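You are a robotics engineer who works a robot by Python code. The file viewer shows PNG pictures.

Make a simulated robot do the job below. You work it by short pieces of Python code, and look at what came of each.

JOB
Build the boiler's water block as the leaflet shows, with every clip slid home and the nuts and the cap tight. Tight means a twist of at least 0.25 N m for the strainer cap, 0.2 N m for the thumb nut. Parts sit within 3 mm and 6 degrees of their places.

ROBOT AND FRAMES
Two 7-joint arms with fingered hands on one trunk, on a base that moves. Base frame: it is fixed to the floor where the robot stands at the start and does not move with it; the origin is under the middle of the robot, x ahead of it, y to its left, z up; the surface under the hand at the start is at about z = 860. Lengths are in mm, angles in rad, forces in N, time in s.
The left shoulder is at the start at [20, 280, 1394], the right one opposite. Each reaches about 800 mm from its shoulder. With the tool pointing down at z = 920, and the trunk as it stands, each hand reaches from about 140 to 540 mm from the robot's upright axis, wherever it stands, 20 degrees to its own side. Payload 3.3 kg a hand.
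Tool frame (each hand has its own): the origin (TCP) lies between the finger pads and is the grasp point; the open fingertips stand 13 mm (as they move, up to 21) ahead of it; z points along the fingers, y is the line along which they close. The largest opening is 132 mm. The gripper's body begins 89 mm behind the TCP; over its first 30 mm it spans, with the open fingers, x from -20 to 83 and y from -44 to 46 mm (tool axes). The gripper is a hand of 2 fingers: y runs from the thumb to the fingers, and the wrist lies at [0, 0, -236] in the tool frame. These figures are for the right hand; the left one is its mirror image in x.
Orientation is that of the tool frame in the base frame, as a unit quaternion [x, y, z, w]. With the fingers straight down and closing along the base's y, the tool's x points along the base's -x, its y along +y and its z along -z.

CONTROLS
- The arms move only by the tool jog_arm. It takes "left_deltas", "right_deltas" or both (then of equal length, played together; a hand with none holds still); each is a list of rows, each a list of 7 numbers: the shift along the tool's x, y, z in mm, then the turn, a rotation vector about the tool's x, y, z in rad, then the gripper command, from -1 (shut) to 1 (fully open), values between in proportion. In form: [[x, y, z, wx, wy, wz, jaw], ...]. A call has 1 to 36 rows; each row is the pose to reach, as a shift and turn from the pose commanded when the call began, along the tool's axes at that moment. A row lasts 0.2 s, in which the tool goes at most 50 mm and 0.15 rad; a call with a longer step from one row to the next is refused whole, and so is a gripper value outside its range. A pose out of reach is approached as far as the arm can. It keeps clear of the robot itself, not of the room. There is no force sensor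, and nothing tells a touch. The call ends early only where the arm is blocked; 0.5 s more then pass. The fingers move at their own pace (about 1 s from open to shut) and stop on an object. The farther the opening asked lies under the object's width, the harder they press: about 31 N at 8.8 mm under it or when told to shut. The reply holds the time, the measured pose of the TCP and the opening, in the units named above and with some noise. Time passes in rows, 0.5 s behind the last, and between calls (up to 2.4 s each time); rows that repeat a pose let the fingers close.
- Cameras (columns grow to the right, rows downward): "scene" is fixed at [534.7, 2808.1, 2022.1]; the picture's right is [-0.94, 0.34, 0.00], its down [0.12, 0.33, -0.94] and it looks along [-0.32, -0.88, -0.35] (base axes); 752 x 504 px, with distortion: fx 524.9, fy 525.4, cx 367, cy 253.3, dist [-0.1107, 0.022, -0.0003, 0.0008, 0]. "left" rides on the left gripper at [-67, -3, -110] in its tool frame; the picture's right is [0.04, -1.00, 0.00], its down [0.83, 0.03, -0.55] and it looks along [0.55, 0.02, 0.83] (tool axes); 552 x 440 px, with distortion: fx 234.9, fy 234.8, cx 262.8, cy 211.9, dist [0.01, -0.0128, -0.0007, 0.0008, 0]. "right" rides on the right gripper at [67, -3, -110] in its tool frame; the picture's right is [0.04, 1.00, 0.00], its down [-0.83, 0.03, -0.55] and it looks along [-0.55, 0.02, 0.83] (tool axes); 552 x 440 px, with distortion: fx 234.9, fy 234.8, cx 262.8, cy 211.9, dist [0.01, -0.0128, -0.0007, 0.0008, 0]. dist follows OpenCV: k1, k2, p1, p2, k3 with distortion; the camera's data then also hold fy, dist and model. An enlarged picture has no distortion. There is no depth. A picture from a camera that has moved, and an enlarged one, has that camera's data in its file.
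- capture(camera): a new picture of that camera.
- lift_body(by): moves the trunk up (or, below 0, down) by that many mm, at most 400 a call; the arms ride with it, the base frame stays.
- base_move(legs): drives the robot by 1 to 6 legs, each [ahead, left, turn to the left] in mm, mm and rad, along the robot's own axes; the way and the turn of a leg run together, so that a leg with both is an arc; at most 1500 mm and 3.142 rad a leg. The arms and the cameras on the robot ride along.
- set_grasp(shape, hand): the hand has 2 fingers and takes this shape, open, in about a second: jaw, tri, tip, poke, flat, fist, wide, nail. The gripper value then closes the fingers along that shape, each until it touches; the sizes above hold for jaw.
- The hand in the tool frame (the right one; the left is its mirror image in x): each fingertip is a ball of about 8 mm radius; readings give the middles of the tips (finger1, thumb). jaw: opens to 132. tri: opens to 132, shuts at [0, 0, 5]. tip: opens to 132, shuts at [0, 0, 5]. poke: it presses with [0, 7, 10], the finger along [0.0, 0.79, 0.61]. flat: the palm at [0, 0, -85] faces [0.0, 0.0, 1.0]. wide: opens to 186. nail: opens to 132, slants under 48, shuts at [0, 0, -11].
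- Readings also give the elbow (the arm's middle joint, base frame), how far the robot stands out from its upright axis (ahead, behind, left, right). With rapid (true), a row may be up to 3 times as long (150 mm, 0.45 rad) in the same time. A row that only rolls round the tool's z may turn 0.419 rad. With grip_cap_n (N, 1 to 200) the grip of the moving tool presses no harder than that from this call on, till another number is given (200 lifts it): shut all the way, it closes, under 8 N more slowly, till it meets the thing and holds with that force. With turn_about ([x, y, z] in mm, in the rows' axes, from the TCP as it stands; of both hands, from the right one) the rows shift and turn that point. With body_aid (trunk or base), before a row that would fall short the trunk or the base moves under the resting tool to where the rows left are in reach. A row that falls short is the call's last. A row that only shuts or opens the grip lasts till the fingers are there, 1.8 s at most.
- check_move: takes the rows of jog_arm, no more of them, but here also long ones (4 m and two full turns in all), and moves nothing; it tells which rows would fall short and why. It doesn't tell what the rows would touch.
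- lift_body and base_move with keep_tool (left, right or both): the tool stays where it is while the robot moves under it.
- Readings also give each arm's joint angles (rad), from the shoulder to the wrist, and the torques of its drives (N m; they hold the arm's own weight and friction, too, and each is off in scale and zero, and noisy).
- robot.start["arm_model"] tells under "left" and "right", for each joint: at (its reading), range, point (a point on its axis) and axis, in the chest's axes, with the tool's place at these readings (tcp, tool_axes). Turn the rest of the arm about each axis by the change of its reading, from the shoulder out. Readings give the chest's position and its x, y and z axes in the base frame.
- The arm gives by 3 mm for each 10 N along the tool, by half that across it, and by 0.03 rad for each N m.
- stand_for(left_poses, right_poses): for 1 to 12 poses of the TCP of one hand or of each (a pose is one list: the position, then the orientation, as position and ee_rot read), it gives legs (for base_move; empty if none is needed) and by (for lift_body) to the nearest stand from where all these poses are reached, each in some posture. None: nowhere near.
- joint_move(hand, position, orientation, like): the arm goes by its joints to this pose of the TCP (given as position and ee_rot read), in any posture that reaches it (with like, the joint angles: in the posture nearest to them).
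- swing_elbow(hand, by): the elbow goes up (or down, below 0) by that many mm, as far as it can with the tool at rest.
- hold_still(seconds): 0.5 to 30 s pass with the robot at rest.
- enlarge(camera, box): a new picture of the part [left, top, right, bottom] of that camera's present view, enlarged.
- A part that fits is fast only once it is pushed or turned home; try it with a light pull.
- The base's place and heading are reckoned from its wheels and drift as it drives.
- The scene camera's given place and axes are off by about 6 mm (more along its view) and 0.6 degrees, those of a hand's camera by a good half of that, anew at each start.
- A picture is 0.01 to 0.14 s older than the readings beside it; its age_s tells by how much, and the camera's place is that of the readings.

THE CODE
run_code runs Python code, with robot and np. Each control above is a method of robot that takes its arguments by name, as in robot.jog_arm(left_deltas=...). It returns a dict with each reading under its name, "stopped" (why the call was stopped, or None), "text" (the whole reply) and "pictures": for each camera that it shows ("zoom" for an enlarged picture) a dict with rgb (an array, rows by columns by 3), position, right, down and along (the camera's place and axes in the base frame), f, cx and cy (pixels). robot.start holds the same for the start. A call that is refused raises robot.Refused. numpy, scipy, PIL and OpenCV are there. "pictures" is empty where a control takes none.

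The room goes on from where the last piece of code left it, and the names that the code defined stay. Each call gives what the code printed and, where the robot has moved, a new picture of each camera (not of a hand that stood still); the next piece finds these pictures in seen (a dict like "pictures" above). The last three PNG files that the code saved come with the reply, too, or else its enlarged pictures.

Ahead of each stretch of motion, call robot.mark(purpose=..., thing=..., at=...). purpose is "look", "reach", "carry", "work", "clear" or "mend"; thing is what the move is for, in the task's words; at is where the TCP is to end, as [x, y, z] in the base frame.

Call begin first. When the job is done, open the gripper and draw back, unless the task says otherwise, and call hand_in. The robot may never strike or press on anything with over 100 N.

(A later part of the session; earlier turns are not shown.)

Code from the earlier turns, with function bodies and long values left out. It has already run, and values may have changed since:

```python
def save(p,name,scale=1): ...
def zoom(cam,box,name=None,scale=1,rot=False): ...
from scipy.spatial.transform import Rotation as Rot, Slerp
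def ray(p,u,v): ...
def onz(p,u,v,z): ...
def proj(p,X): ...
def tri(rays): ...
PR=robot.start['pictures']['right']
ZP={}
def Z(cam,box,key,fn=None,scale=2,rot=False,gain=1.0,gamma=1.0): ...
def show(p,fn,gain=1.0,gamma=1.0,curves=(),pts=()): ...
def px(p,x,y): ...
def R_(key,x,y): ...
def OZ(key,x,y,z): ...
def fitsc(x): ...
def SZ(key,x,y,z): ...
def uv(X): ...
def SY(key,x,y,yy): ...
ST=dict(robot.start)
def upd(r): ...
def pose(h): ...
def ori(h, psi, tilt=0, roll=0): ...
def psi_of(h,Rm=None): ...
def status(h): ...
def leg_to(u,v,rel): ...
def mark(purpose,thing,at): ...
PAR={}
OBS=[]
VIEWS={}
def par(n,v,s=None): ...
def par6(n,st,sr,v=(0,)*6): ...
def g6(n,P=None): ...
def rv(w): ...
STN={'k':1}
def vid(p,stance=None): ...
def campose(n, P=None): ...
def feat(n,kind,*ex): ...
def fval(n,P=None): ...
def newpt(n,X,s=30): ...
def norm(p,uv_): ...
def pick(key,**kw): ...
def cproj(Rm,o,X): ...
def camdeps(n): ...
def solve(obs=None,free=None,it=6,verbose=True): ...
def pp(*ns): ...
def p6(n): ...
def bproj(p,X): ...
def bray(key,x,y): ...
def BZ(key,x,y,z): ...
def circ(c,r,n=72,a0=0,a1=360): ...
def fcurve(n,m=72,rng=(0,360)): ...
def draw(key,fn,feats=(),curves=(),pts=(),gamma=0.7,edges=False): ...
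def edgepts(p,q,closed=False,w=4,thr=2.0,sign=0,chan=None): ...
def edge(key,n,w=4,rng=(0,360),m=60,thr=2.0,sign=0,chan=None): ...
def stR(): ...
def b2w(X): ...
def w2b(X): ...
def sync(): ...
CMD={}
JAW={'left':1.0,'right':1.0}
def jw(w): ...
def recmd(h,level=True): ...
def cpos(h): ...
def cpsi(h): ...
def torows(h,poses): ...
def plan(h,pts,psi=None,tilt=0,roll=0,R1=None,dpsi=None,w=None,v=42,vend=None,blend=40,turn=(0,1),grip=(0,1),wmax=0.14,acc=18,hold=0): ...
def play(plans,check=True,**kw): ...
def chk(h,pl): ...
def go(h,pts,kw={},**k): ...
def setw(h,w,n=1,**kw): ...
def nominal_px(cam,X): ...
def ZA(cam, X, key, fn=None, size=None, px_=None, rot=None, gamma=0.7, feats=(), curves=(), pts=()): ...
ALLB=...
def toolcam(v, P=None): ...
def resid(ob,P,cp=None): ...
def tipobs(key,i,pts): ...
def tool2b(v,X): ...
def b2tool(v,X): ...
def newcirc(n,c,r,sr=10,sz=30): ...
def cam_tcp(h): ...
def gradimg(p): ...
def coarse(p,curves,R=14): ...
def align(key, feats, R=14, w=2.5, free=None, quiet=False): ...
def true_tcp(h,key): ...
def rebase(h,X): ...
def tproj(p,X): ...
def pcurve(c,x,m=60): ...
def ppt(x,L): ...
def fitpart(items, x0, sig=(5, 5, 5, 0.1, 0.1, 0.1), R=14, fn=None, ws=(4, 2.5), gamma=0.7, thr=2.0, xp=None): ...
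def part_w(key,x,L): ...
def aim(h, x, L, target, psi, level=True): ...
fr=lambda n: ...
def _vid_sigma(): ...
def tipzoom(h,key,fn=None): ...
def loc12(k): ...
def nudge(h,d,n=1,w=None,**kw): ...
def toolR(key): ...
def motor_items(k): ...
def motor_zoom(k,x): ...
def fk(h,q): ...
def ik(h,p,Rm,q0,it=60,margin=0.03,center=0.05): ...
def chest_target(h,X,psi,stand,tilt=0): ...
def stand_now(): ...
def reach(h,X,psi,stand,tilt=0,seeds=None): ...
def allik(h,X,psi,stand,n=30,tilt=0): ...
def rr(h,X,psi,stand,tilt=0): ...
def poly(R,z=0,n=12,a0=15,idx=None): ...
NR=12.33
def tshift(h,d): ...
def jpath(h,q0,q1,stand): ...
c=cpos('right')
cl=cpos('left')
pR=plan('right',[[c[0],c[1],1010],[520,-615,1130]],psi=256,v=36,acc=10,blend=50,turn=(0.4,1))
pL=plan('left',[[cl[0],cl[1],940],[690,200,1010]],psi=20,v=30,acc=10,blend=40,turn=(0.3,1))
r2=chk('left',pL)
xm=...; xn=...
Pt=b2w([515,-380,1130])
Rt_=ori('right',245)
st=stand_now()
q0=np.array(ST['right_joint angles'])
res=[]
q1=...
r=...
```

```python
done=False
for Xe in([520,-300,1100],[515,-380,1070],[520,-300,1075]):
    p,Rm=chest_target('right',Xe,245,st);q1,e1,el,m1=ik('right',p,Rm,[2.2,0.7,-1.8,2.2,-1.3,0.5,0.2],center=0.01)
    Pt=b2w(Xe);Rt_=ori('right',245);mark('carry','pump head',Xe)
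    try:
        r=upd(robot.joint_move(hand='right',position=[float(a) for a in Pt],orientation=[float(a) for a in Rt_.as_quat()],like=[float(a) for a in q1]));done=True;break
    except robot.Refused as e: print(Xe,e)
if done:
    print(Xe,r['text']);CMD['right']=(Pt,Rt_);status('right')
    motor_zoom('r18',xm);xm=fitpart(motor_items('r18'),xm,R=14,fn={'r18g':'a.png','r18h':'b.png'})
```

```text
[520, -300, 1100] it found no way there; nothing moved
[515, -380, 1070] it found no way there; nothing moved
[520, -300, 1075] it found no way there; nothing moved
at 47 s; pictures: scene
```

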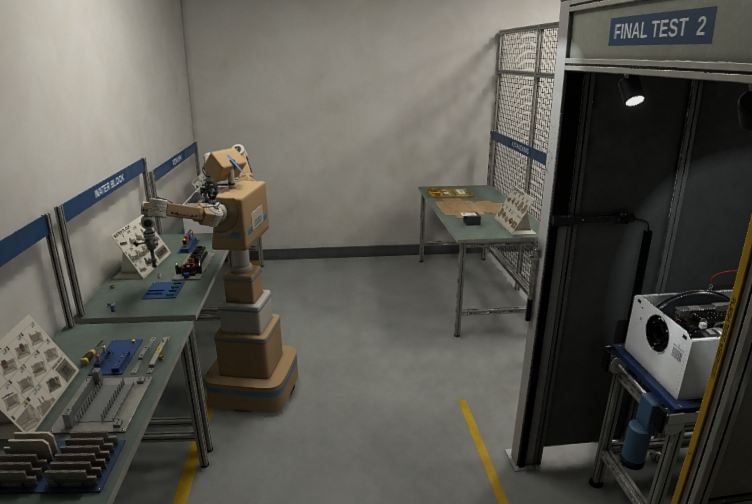

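```python
for Xe,ps in(([520,-300,1100],245),([540,-200,1100],245),([600,-200,1120],245),([564,-130,1130],245),([600,-300,1130],245),([650,-400,1130],245)):
    rows=torows('right',[(b2w(Xe),ori('right',ps),JAW['right'])])
    r=robot.check_move(right_deltas=rows);print(Xe,r['text'].split('\n')[0]);
print({k:v for k,v in r.items() if k not in('text','pictures')})
```

```text
[520, -300, 1100] right hand would fall short: row 1 (row 1: joint 2, 5 at its end (1 is at the shoulder); short by 50.0 mm and 0.035 rad; another posture of the arm reaches the last pose; with body_aid the robot looks for a place from which the rows are in reach)
[540, -200, 1100] right hand would fall short: row 1 (row 1: joint 2, 5 at its end (1 is at the shoulder); short by 160.0 mm and 0.087 rad; another posture of the arm reaches the last pose; with body_aid the robot looks for a place from which the rows are in reach)
[600, -200, 1120] right hand would fall short: row 1 (row 1: joint 2, 5 at its end (1 is at the shoulder); short by 196.0 mm and 0.087 rad; another posture of the arm reaches the last pose; with body_aid the robot looks for a place from which the rows are in reach)
[564, -130, 1130] right hand would fall short: row 1 (row 1: joint 2, 5 at its end (1 is at the shoulder); short by 243.0 mm and 0.087 rad; another posture of the arm reaches the last pose; with body_aid the robot looks for a place from which the rows are in reach)
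[600, -300, 1130] right hand would fall short: row 1 (row 1: joint 2, 5 at its end (1 is at the shoulder); short by 111.0 mm and 0.07 rad; another posture of the arm reaches the last pose; with body_aid the robot looks for a place from which the rows are in reach)
[650, -400, 1130] right hand would fall short: row 1 (row 1: joint 2, 5 at its end (1 is at the shoulder); short by 90.0 mm and 0.07 rad; another posture of the arm reaches the last pose; with body_aid the robot looks for a place from which the rows are in reach)
{'stopped': None, 'right hand would fall short': 'row 1 (row 1: joint 2, 5 at its end (1 is at the shoulder); short by 90.0 mm and 0.07 rad; another posture of the arm reaches the last pose; with body_aid the robot looks for a place from which the rows are in reach)', 'right fingertips at the last pose, as now bent (base frame)': [[499.0, -539.0, 1124.0], [540.0, -574.0, 1125.0]]}
at 47 s; pictures: scene
```

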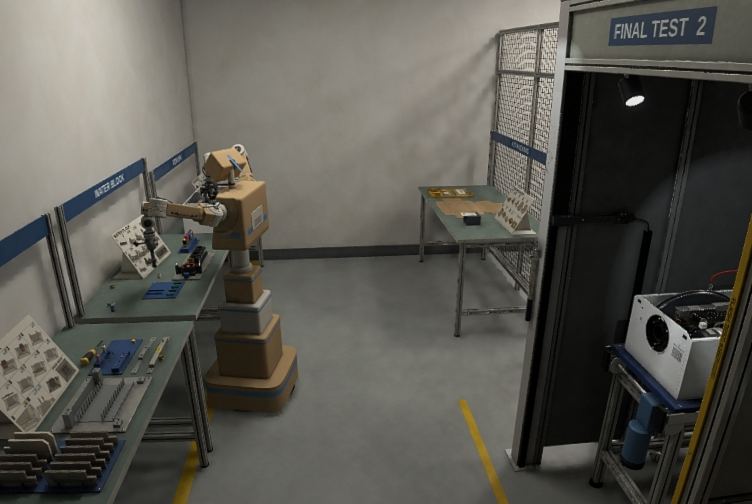

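```python
done=False
for Xe,ps,like in(([520,-300,1100],245,False),([520,-300,1075],245,False),([540,-200,1100],245,False),([540,-200,1075],245,True),([510,-330,1060],256,True),([564,-130,1100],245,False)):
    p,Rm=chest_target('right',Xe,ps,st);q1,e1,el,m1=ik('right',p,Rm,[2.2,0.7,-1.8,2.2,-1.3,0.5,0.2],center=0.01)
    Pt=b2w(Xe);Rt_=ori('right',ps);mark('carry','pump head',Xe)
    try:
        kw=dict(like=[float(a) for a in q1]) if like else {}
        r=upd(robot.joint_move(hand='right',position=[float(a) for a in Pt],orientation=[float(a) for a in Rt_.as_quat()],**kw));done=True;break
    except robot.Refused as e: print(Xe,e)
if done:
    print(Xe,r['text']);CMD['right']=(Pt,Rt_);status('right')
    motor_zoom('r18',xm);xm=fitpart(motor_items('r18'),xm,R=14,fn={'r18g':'a.png','r18h':'b.png'})
```

```text
[520, -300, 1100] it found no way there; nothing moved
[520, -300, 1075] it found no way there; nothing moved
[540, -200, 1100] it found no way there; nothing moved
[540, -200, 1075] it found no way there; nothing moved
[510, -330, 1060] it found no way there; nothing moved
[564, -130, 1100] it found no way there; nothing moved
at 47 s; pictures: scene
```

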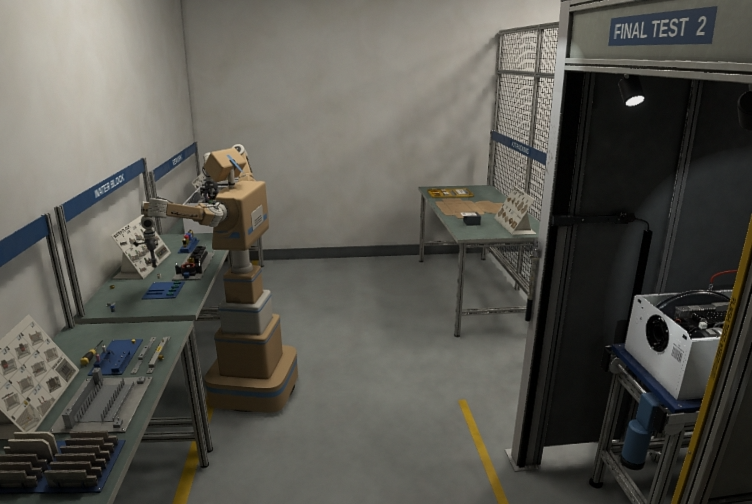

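```python
p2=dict(ZP['r0a']);p2.update(f=234.9,fy=234.8,cx=262.8,cy=211.9,dist=PR['dist'],scale=1,rot=False,rgb=PR['rgb']);ZP['r0full']=p2
print('leg foot',BZ('r0c',118,800,0),BZ('r0full',157,47,0),'corner',BZ('s9a',1262,860,859.5))
def rA(X,psi,stand):
    p,Rm=chest_target('right',X,psi,stand);best=None
    for s in(ST['right_joint angles'],[-0.6,2.4,0.7,2.2,-1.1,0.4,0]):
        r=ik('right',p,Rm,s,it=70,center=0.1)
        if best is None or r[1]<best[1]-0.3: best=r
    return f'{p.round()} err {best[1]:.0f} m {best[3]:.2f} q {np.round(best[0],2).tolist()}'
for stand in[(230,120,20,1264),(230,170,20,1264),(200,150,20,1264),(200,200,20,1264),(200,150,30,1264),(200,200,20,1350),(170,200,20,1264),(150,270,10,1264),(170,150,30,1264)]:
    print(stand);print('   ',rA([564,5,1030],270,stand));print('   ',rA([564,5,1000],270,stand))
```

```text
leg foot [467.51 483.15   0.  ] [ 456.76 -732.3     0.  ] corner [413.38 524.06 859.5 ]
(230, 120, 20, 1264)
    [ 271. -217. -234.] err 3 m 0.03 q [-1.12, 2.54, 1.35, 2.37, -1.33, 0.29, 0.54]
    [ 271. -217. -264.] err 12 m 0.03 q [-1.12, 2.54, 1.2, 2.38, -1.21, 0.18, 0.52]
(230, 170, 20, 1264)
    [ 253. -264. -234.] err 0 m 0.03 q [-0.75, 2.49, 0.85, 2.48, -0.98, 0.27, 0.46]
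    [ 253. -264. -264.] err 0 m 0.04 q [-0.85, 2.52, 0.81, 2.47, -0.96, 0.15, 0.45]
(200, 150, 20, 1264)
    [ 288. -256. -234.] err 0 m 0.03 q [-0.82, 2.54, 0.88, 2.32, -1.01, 0.31, 0.37]
    [ 288. -256. -264.] err 0 m 0.03 q [-0.93, 2.54, 0.89, 2.31, -1.02, 0.2, 0.36]
(200, 200, 20, 1264)
    [ 271. -303. -234.] err 0 m 0.12 q [-0.68, 2.41, 0.7, 2.4, -0.99, 0.29, 0.24]
    [ 271. -303. -264.] err 0 m 0.12 q [-0.78, 2.42, 0.67, 2.39, -0.95, 0.18, 0.24]
(200, 150, 30, 1264)
    [ 239. -303. -234.] err 14 m 0.03 q [-0.52, 2.54, 0.45, 2.48, -0.75, 0.28, 0.45]
    [ 239. -303. -264.] err 11 m 0.03 q [-0.65, 2.54, 0.44, 2.48, -0.74, 0.14, 0.45]
(200, 200, 20, 1350)
    [ 271. -303. -320.] err 0 m 0.11 q [-0.98, 2.46, 0.61, 2.34, -0.87, -0.01, 0.2]
    [ 271. -303. -350.] err 0 m 0.07 q [-1.08, 2.49, 0.58, 2.29, -0.81, -0.1, 0.17]
(170, 200, 20, 1264)
    [ 300. -313. -234.] err 0 m 0.15 q [-0.71, 2.42, 0.68, 2.26, -1.0, 0.32, 0.13]
    [ 300. -313. -264.] err 0 m 0.14 q [-0.8, 2.42, 0.65, 2.26, -0.96, 0.22, 0.12]
(150, 270, 10, 1264)
    [ 358. -328. -234.] err 0 m 0.09 q [-0.8, 2.48, 0.67, 1.98, -1.01, 0.4, -0.24]
    [ 358. -328. -264.] err 0 m 0.09 q [-0.88, 2.48, 0.65, 1.97, -0.96, 0.32, -0.23]
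(170, 150, 30, 1264)
    [ 265. -318. -234.] err 0 m 0.10 q [-0.63, 2.36, 0.63, 2.42, -0.99, 0.28, 0.37]
    [ 265. -318. -264.] err 0 m 0.10 q [-0.74, 2.38, 0.61, 2.41, -0.95, 0.17, 0.36]
at 47 s; pictures: none, as the robot has not moved
```

```python
def arc_clear(leg,verbose=True):
    u,v,rel,zc=stand_now();out=[]
    for s in np.linspace(0,1,21):
        a=leg[2]*s;Vm=np.eye(2)*s if abs(leg[2])<1e-6 else np.array([[np.sin(a),-(1-np.cos(a))],[1-np.cos(a),np.sin(a)]])/leg[2]
        h0=np.radians(rel);c=np.array([u,v])+rv([0,0,h0])[:2,:2]@Vm@leg[:2];h=h0+a;d=[]
        for L in([455,485],[455,-732]):
            q=np.abs(rv([0,0,-h])[:2,:2]@(np.array(L)-c))-[200,163];d.append(np.linalg.norm(np.maximum(q,0))-80-28)
        col=413-(c[0]+90*(abs(np.cos(h))+abs(np.sin(h))))
        out.append([c[0],c[1],np.degrees(h),min(d),col])
    out=np.array(out);print('min leg clearance',out[:,3].min().round(),'column to edge',out[:,4].min().round(),'end',out[-1,:3]);return out
def drive(u,v,rel,hands=('left','right'),**kw):
    x0,y0,h0=ST['robot x, y, heading'];leg=leg_to(u,v,rel);old={h:pose(h) for h in CMD}
    r=upd(robot.base_move(legs=[leg],**kw));x1,y1,h1=ST['robot x, y, heading']
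    Rz=Rot.from_rotvec([0,0,h1-h0])
    for h in CMD:
        if kw.get('keep_tool') in(h,'both'): continue
        CMD[h]=(Rz.apply(CMD[h][0]-[x0,y0,0])+[x1,y1,0],Rz*CMD[h][1])
    k=STN['k'];s=g6('st%d'%k);STN['k']=k+1;par6('st%d'%(k+1),(8,8,0.7),(0.0015,0.0015,0.015),v=s);sync()
    print('stand',np.round(stand_now(),1))
    for h in CMD: status(h);print('   meas-cmd',w2b(pose(h)[0])-cpos(h),'rot mrad',stR()[0]@(pose(h)[1]*CMD[h][1].inv()).as_rotvec()*1000)
    return r
o=arc_clear(leg_to(170,180,20));print(rA([564,5,1000],270,(170,180,20,1264)))
if o[:,3].min()>40:
    mark('carry','pump head',[564,5,1027]);drive(170,180,20)
```

```text
min leg clearance 61.0 column to edge 36.0 end [170. 180.  20.]
[ 306. -294. -264.] err 0 m 0.09 q [-0.85, 2.48, 0.72, 2.23, -0.96, 0.23, 0.18]
stand [ 172.5  180.3   19.3 1263.7]
left uvz [ 385.83  634.37 1010.09] psi 51.25 lean(mrad) [-1.67 -1.11] w 21.1 tips [[-0.1, 18.6, 4.8], [0.2, -18.4, 5.3]]
   q [2.154, 0.89, -2.176, 1.986, -1.297, 0.262, -1.559] tau [10.3, -4.26, 5.06, -1.06, -0.02, 0.03, -0.06] elbow [ 197.  712. 1362.] chest z 1263.7 t 49.5
   meas-cmd [-2.31 -0.23 -0.3 ] rot mrad [-1.1   1.67  1.39]
right uvz [ 666.19 -148.9  1129.29] psi 287.16 lean(mrad) [-0.8   2.71] w 39.0 tips [[0.4, 27.4, 4.9], [0.0, -26.0, 4.5]]
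   q [-0.394, 2.421, 0.265, 1.67, -1.169, 0.728, -0.983] tau [11.4, 9.42, 3.81, -4.87, 0.0, 0.06, -0.06] elbow [ 454. -215. 1458.] chest z 1263.7 t 49.5
   meas-cmd [ 1.7   1.9  -0.76] rot mrad [ 2.71  0.8  -0.15]
at 49 s; pictures: scene, right, left
```

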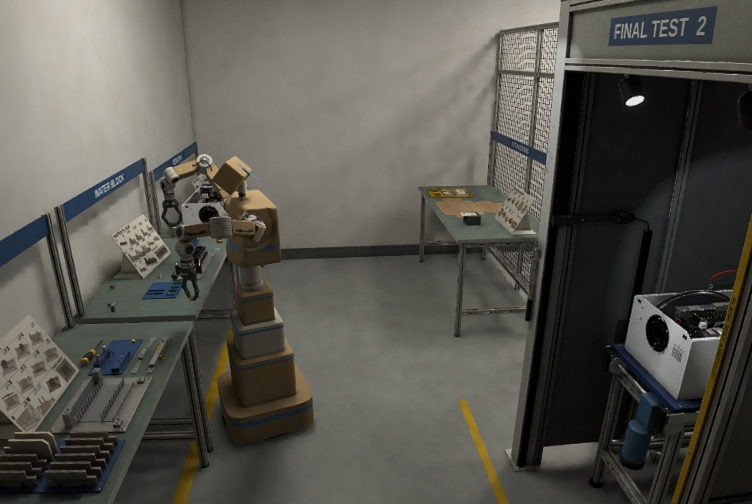

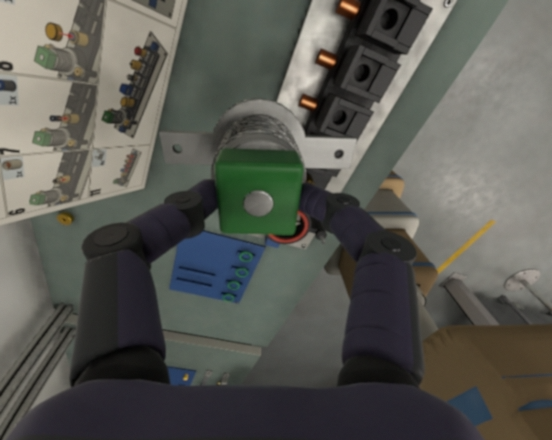

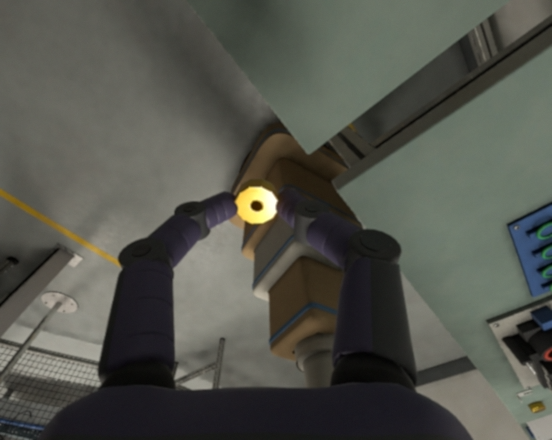

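```python
ZA('right',[564,-235,915],'r18a','a.png',size=210,feats=ALLB,rot=False)
ZA('right',[580,120,880],'r18b','b.png',size=330,feats=ALLB+['o1','o2','o3','o4','trayscr','trayscr2'],rot=False)
motor_zoom('r18',xm);xm=fitpart(motor_items('r18'),xm,R=14)
```

```text
part in tool [-0.84 -0.49 78.48] deg [ 0.51 -0.86 -0.12] med res 0.4 [57, 60, 60, 19, 20, 20, 20]
at 49 s; pictures: a.png, b.png
```

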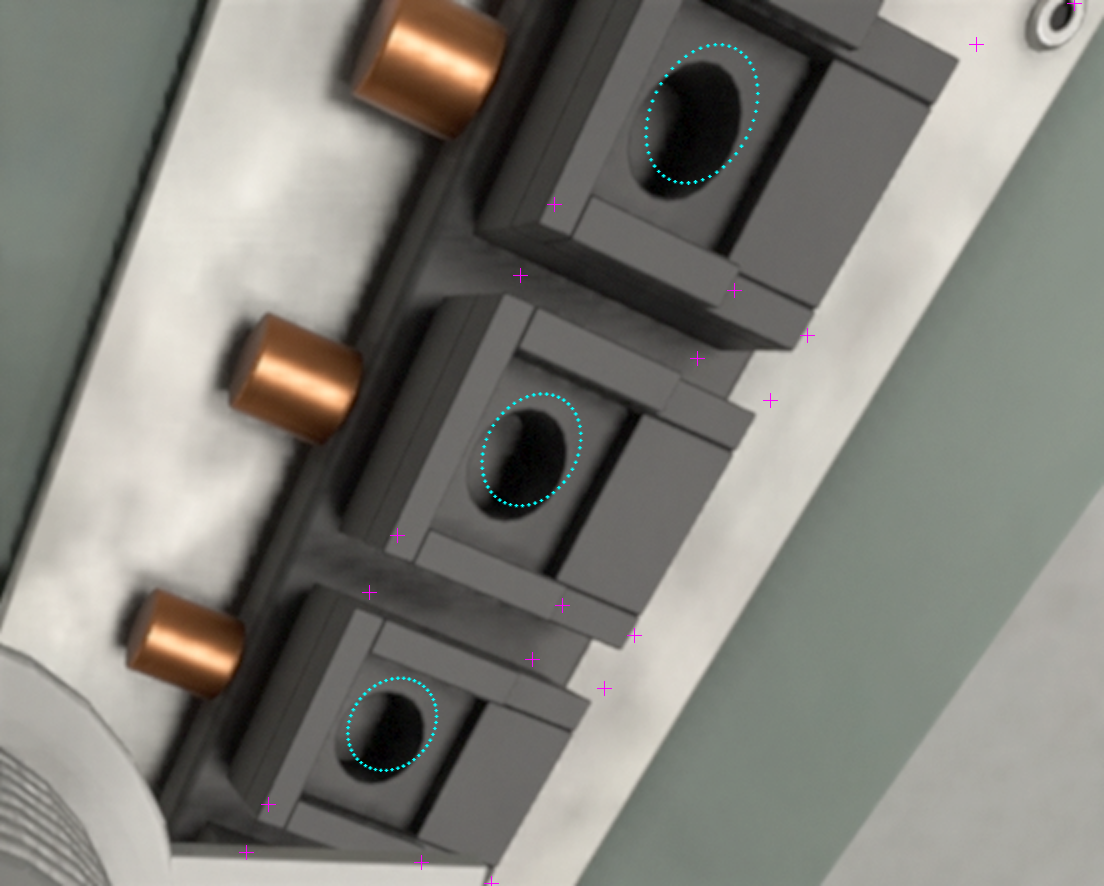

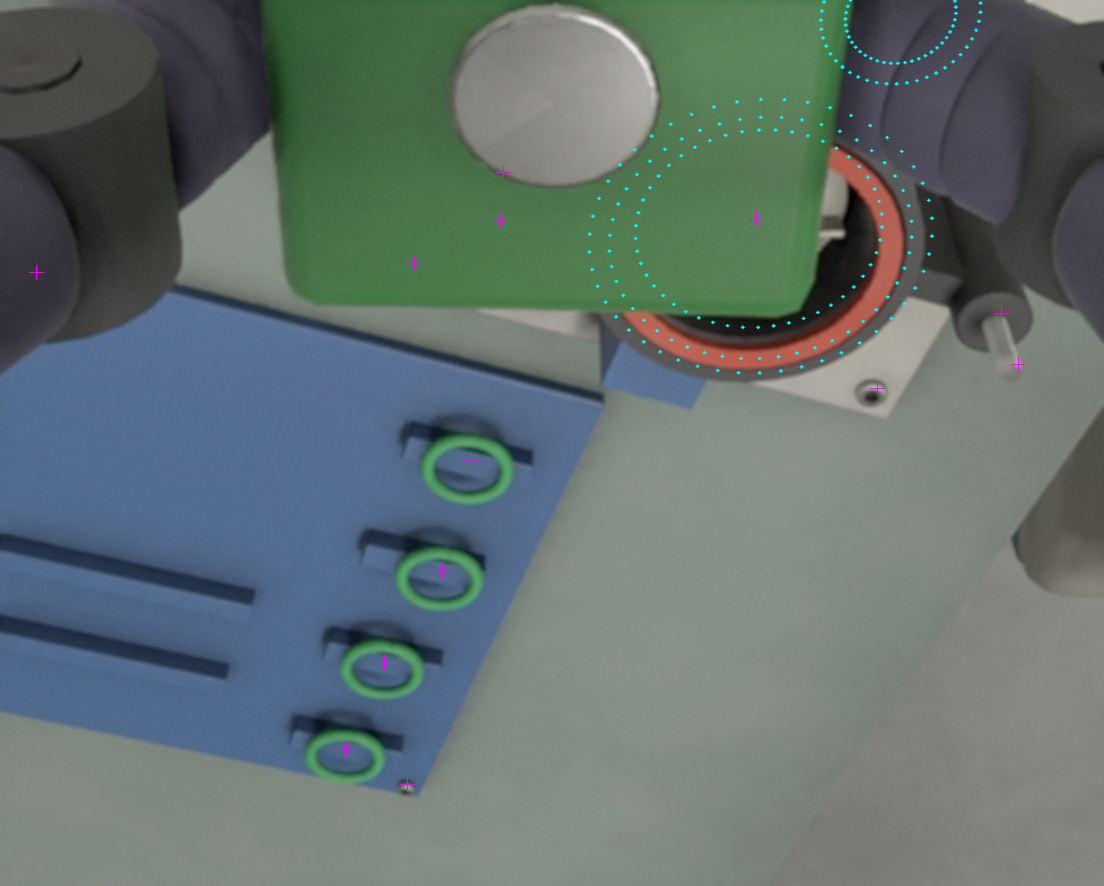

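```python
pick('r18a',bL4=(540,221),sL4=(791,351),sR4=(959,60),bR3=(506,294),sR3=(755,414),bL3=(385,552),sL3=(620,649),bR2=(356,608),sR2=(591,702),bL2=(256,820),scrFR=(1061,16))
pick('r18b',o1=(467,469),o2=(439,578),o3=(381,669),o4=(345,755),scrFL=(870,395),studF=(1009,374),cFL=(888,417))
def restand(keys):
    vs={vid(ZP[k]) for k in keys};k=STN['k']
    old={h:CMD[h] for h in CMD}
    solve([o for o in OBS if VIEWS[o['v']]['st']==k],lambda n:n.startswith('st%d_'%k) or (n.split('_')[0] in VIEWS));sync();p6('st%d'%k)
_vid_sigma();restand(['r18a'])
X=true_tcp('right','r18a');rebase('right',X)
P1,R1=aim('right',xm,[0,0,-6],[564,5,PAR['studZ']+7],270.1,level=False);print(P1)
pl=plan('right',[[P1[0],P1[1],1075],P1],R1=R1,v=30,acc=8,blend=45,turn=(0,0.8));print(len(pl))
r=chk('right',pl)
if 'every row' in r['text']:
    mark('carry','pump head',P1);play({'right':pl})
    motor_zoom('r19',xm)
    xm=fitpart(motor_items('r19'),xm,R=14,fn={'r19h':'a.png','r19i':'b.png'})
    ZA('right',[564,-40,920],'r19a','c.png',size=300,feats=ALLB,rot=False)
```

```text
obs 18 median rms 0.48 worst [('r18b', 'cFL', 0.8), ('r18a', 'bL3', 0.8), ('r18b', 'scrFL', 0.7), ('r18a', 'bL2', 0.7), ('r18a', 'bL4', 0.6)]
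st2 [-1.45 -4.45 -0.36] mrad [ 1.12  0.85 -7.25] +- [1.   0.98 0.57 1.26 1.41 2.11]
right true tcp [ 664.7  -151.68 1129.32]  -cmd [ 1.45  3.03 -0.31]  reading-true [ 0.26 -1.14 -0.45] rot-cmd mrad [ 1.54  0.58 -2.35]
[ 563.53    3.98 1028.35]
12
every row is in reach
right fingertips at the last pose, as now bent (base frame): [[522.0, -135.0, 1023.0], [574.0, -150.0, 1024.0]]
right uvz [ 565.28    2.35 1028.73] psi 269.99 lean(mrad) [-1.98  4.01] w 39.0 tips [[0.4, 27.4, 4.9], [0.0, -26.0, 4.5]]
   q [-0.763, 2.457, 0.78, 2.251, -1.028, 0.321, 0.178] tau [12.72, 3.58, 4.71, -2.42, -0.19, 0.03, -0.03] elbow [ 510. -184. 1421.] chest z 1264.9 t 52.3
   meas-cmd [ 1.75 -1.62  0.38] rot mrad [ 4.01  1.99 -1.96] rows 12
part in tool [-1.15 -0.68 78.52] deg [ 0.43 -0.97 -0.2 ] med res 0.41 [50, 60, 58, 19, 20, 19, 8]
at 52 s; pictures: scene, right, a.png, b.png, c.png
```

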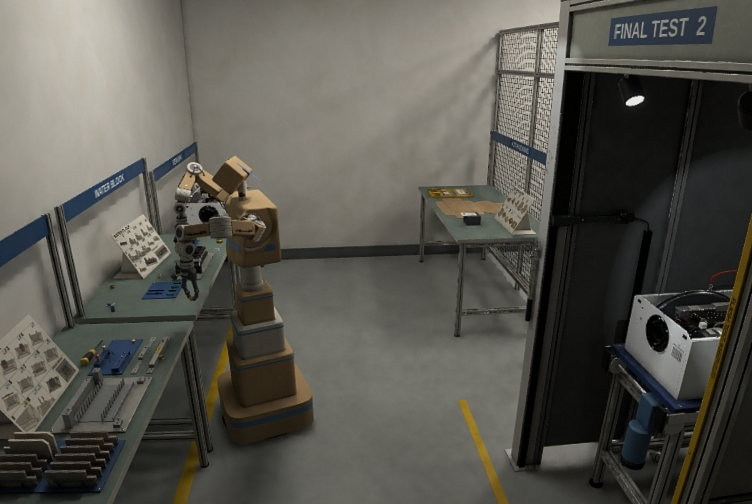

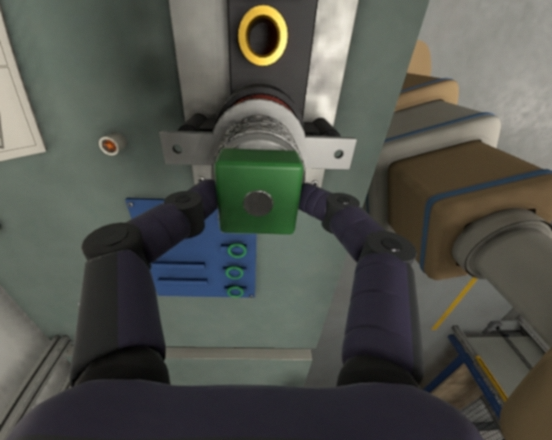

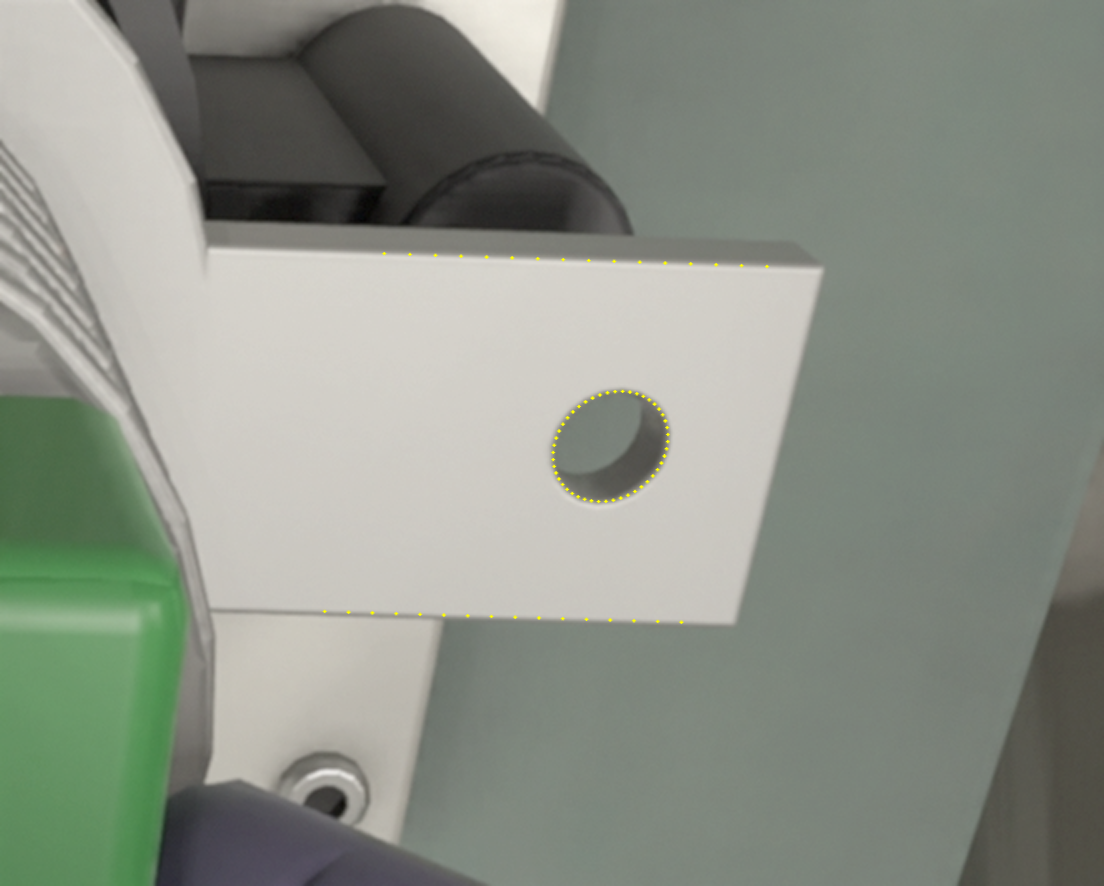

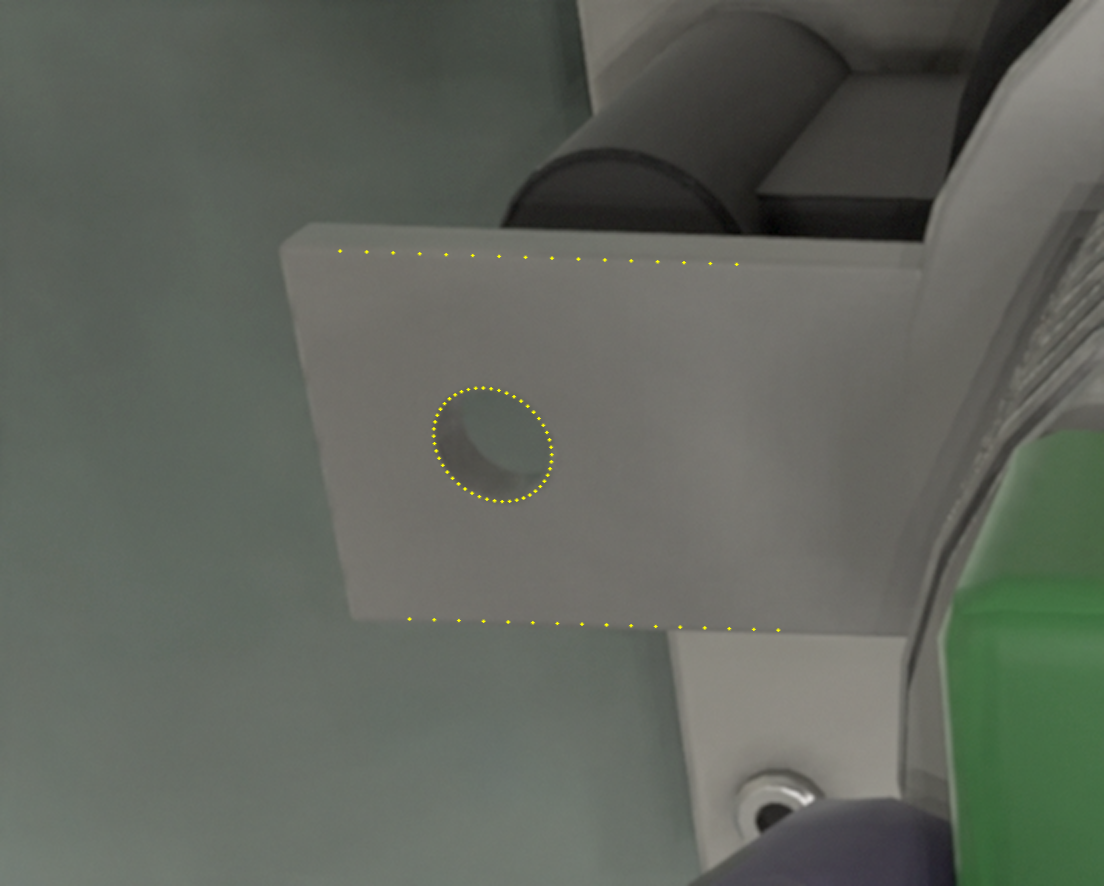

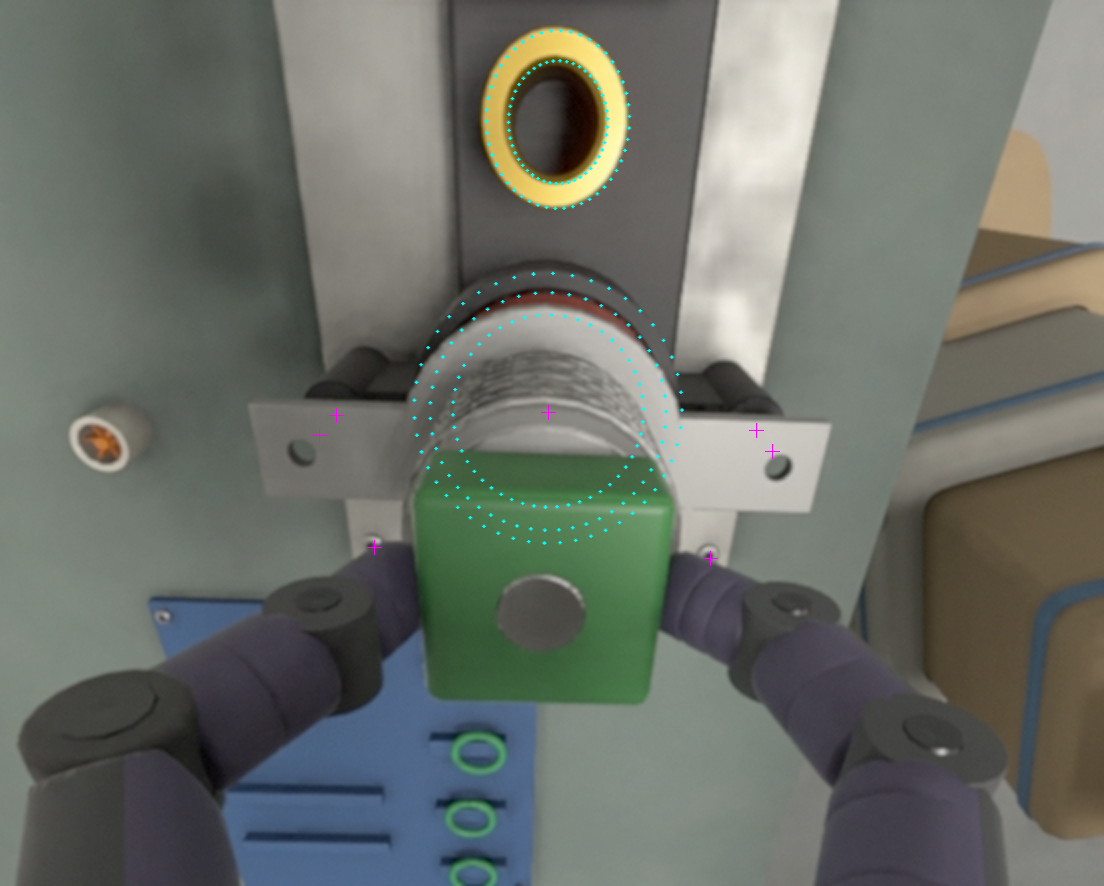

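```python
ZA('right',[564,-70,930],'r19c',size=60,rot=False);ZA('right',[732,32,875],'r19v',size=60,rot=False)
pick('r19h',scrFL=(326,803));pick('r19i',scrBL=(776,820));pick('r19a',o1=(478,752),o2=(470,818),trayscr=(163,616),valve=(99,444))
v=vid(ZP['r19a']);solve([o for o in OBS if o['v']==v],lambda n:n.startswith(v+'_'))
align('r19c',['slO'],R=6);align('r19h',[('pcF',(215,320))],R=0);align('r19i',[('pcB',(220,325))],R=0)
draw('r19c','a.png',feats=['slO','slIn']);draw('r19h','b.png',feats=['pcF','scrFL','studF']);draw('r19v','c.png',feats=['valve'])
true_tcp('right','r19a')
def holes(k):
    a,_=part_w(k,xm,[0,66,-6]);b,_=part_w(k,xm,[0,-66,-6])
    eF=a-fval('studF');eB=b-fval('studB');print('front',eF,'back',eB);return eF,eB
eF,eB=holes('r19a')
```

```text
obs 6 median rms 0.51 worst [('r19a', 'o1', 22.8), ('r19a', 'o2', 18.3), ('r19a', 'valve', 0.5), ('r19a', 'trayscr', 0.4), ('r19i', 'scrBL', 0.4)]
obs 7 median rms 1.03 worst [('r19a', 'o1', 22.9), ('r19a', 'o2', 18.3), ('r19a', 'valve', 0.9), ('r19h', 'scrFL', 0.9), ('r19i', 'scrBL', 0.7)]
v27 [-0.46  0.59  0.84] mrad [-0.9   1.37  0.48] +- [0.18 0.14 0.17 1.24 1.41 0.89]
obs 8 median rms 1.4 worst [('r19a', 'o1', 22.8), ('r19a', 'o2', 18.6), ('r19h', 'scrFL', 1.5), ('r19i', 'scrBL', 1.3), ('r19a', 'valve', 1.2)]
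v27 [-0.09  0.49  1.22] mrad [ 0.    3.42 -1.47] +- [0.14 0.14 0.11 1.26 1.23 0.42]
obs 9 median rms 1.42 worst [('r19a', 'o1', 22.9), ('r19a', 'o2', 18.7), ('r19i', 'scrBL', 1.9), ('r19h', 'scrFL', 1.4), ('r19a', 'valve', 1.2)]
v27 [-0.28  0.57  1.39] mrad [-0.48  1.81 -0.92] +- [0.1  0.14 0.07 1.25 0.91 0.26]
right true tcp [ 564.35    4.6  1029.79]  -cmd [0.81 0.63 1.44]  reading-true [ 0.94 -2.25 -1.06] rot-cmd mrad [ 2.94  3.1  -4.5 ]
point [498.74   6.16 945.04] axis lean deg (u,v) [-0.21 -1.2 ] x-dir 90.04
point [630.74   6.24 945.52] axis lean deg (u,v) [-0.21 -1.2 ] x-dir 90.04
front [0.77 1.16 8.16] back [0.72 1.24 8.64]
at 52 s; pictures: a.png, b.png, c.png
```

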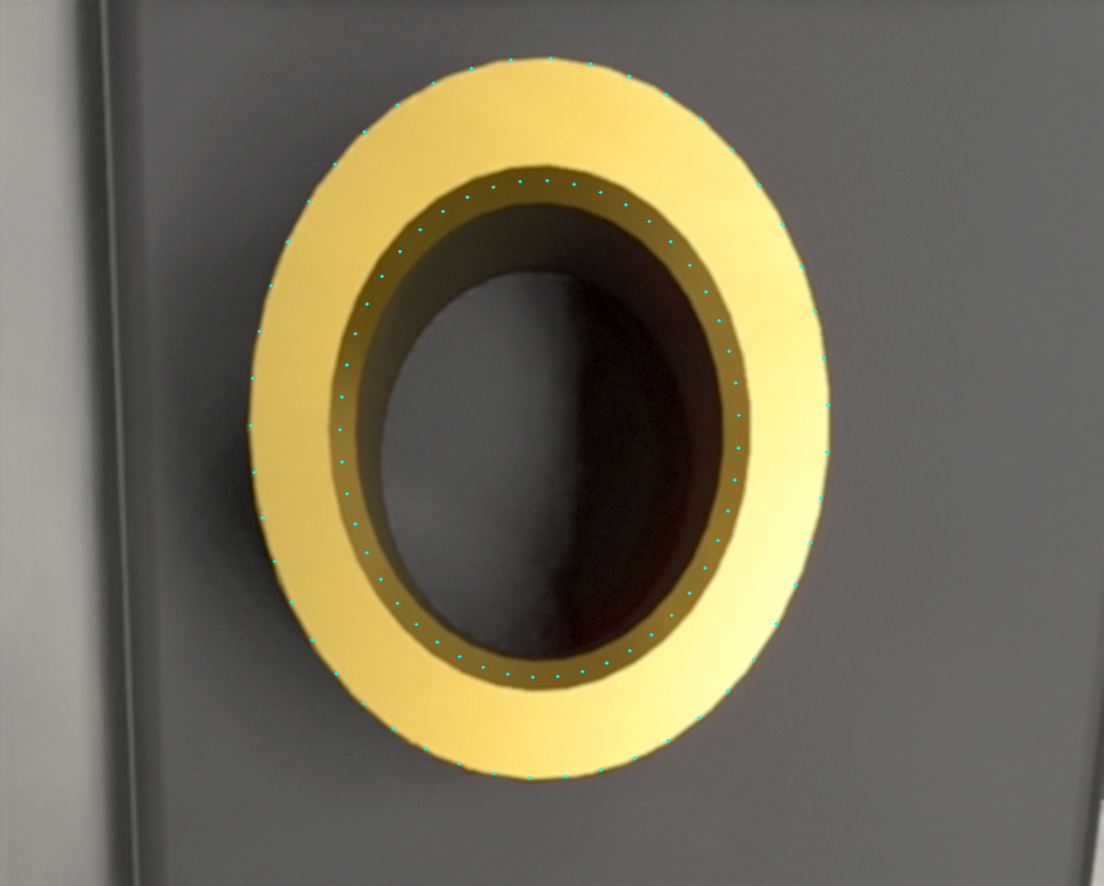

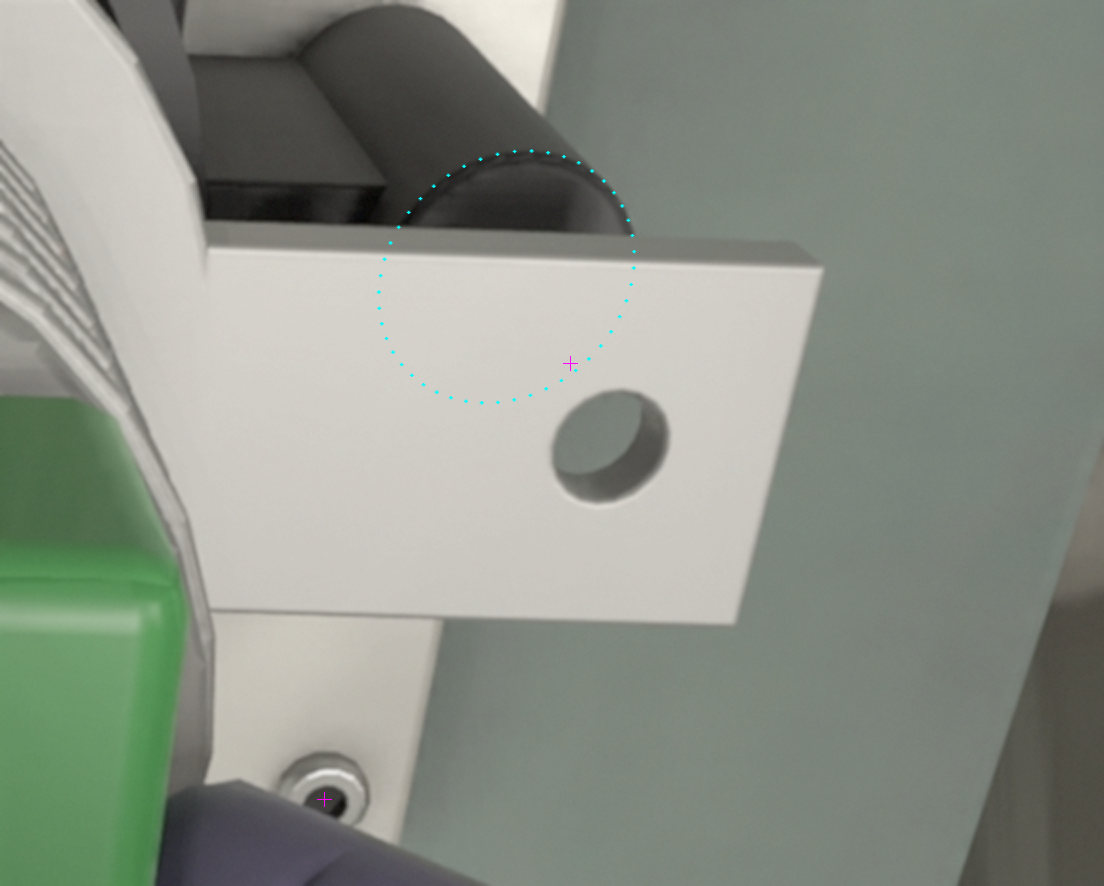

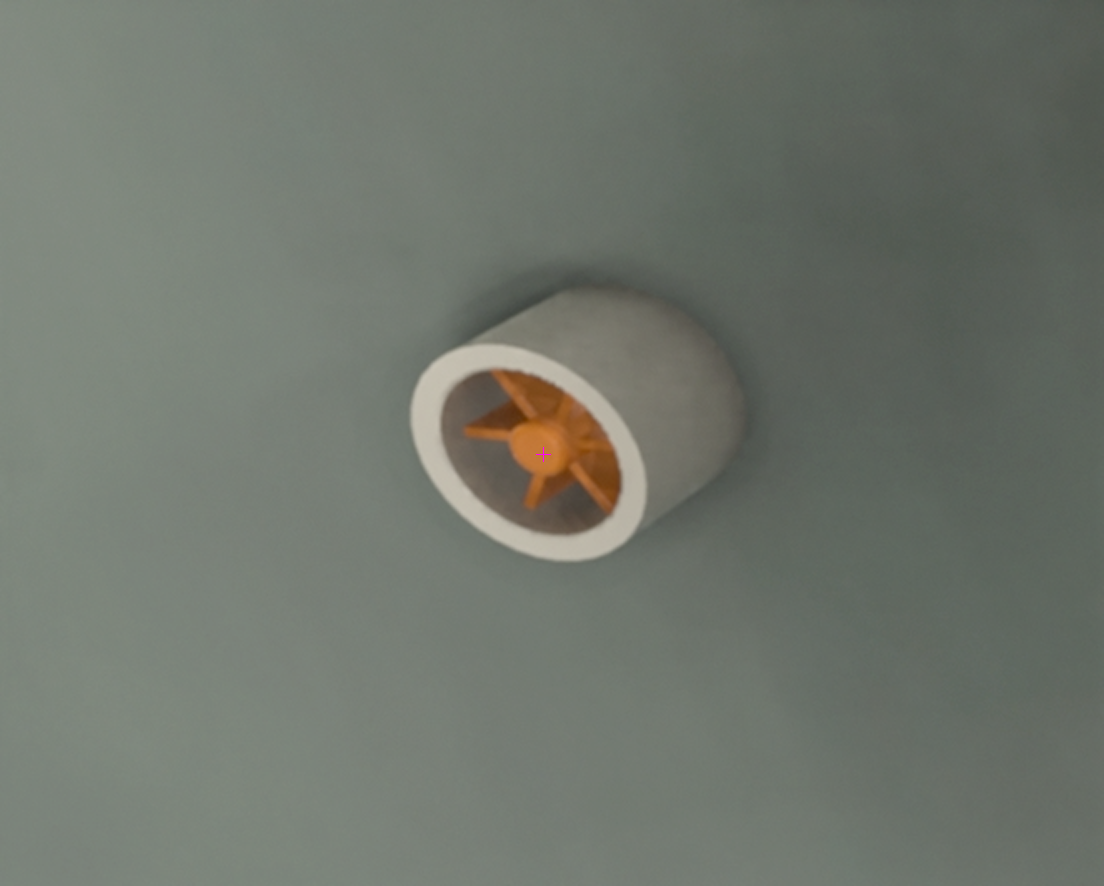

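```python
OBS[:]=[o for o in OBS if not(o['key']=='r19a' and o['f'] in('o1','o2','valve'))];pick('r19a',o2=(478,752),o3=(470,818))
solve([o for o in OBS if o['v']==v],lambda n:n.startswith(v+'_'));eF,eB=holes('r19a');e=(eF+eB)/2
c=cpos('right');a=c-[e[0],e[1],0]
mark('carry','pump head',a+[0,0,-17])
go('right',[a+[0,0,-4],a+[0,0,-17]],v=4,acc=3,blend=2)
motor_zoom('r20',xm)
xm=fitpart(motor_items('r20'),xm,R=10,fn={'r20h':'a.png','r20i':'b.png'})
ZA('right',[564,-70,930],'r20c',size=60,rot=False);align('r20c',['slO'],R=20);holes('r20c')
```

```text
obs 8 median rms 0.64 worst [('r19i', 'scrBL', 2.0), ('r19h', 'scrFL', 1.4), ('r19c', 'slO', 0.8), ('r19h', 'pcF', 0.4), ('r19a', 'o3', 0.4)]
point [498.74   6.16 945.03] axis lean deg (u,v) [-0.22 -1.2 ] x-dir 90.04
point [630.74   6.24 945.53] axis lean deg (u,v) [-0.22 -1.2 ] x-dir 90.04
front [0.76 1.16 8.16] back [0.72 1.24 8.66]
right uvz [ 562.65    0.6  1010.73] psi 269.99 lean(mrad) [-0.39  2.8 ] w 39.0 tips [[0.4, 27.4, 4.9], [0.0, -26.0, 4.5]]
   q [-0.806, 2.457, 0.761, 2.262, -1.005, 0.262, 0.182] tau [11.88, 2.68, 4.32, -1.95, -0.04, -0.02, 0.02] elbow [ 519. -181. 1410.] chest z 1264.9 t 53.7
   meas-cmd [-0.14 -2.18 -0.62] rot mrad [ 2.8   0.39 -1.96] rows 6
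part in tool [-1.42 -0.69 78.87] deg [ 0.37 -1.08 -0.32] med res 0.42 [52, 50, 42, 16, 20, 20, 0]
obs 1 median rms 0.65 worst [('r20c', 'slO', 0.5)]
v28 [-0.23  1.82 -0.61] mrad [ 0.98  0.03 -0.26] +- [0.22 0.17 0.24 1.94 1.96 1.97]
point [497.67   4.2  927.88] axis lean deg (u,v) [-0.32 -1.28] x-dir 90.26
point [629.66   4.78 928.62] axis lean deg (u,v) [-0.32 -1.28] x-dir 90.26
front [-0.31 -0.8  -8.99] back [-0.36 -0.22 -8.25]
at 54 s; pictures: scene, right, a.png, b.png
```

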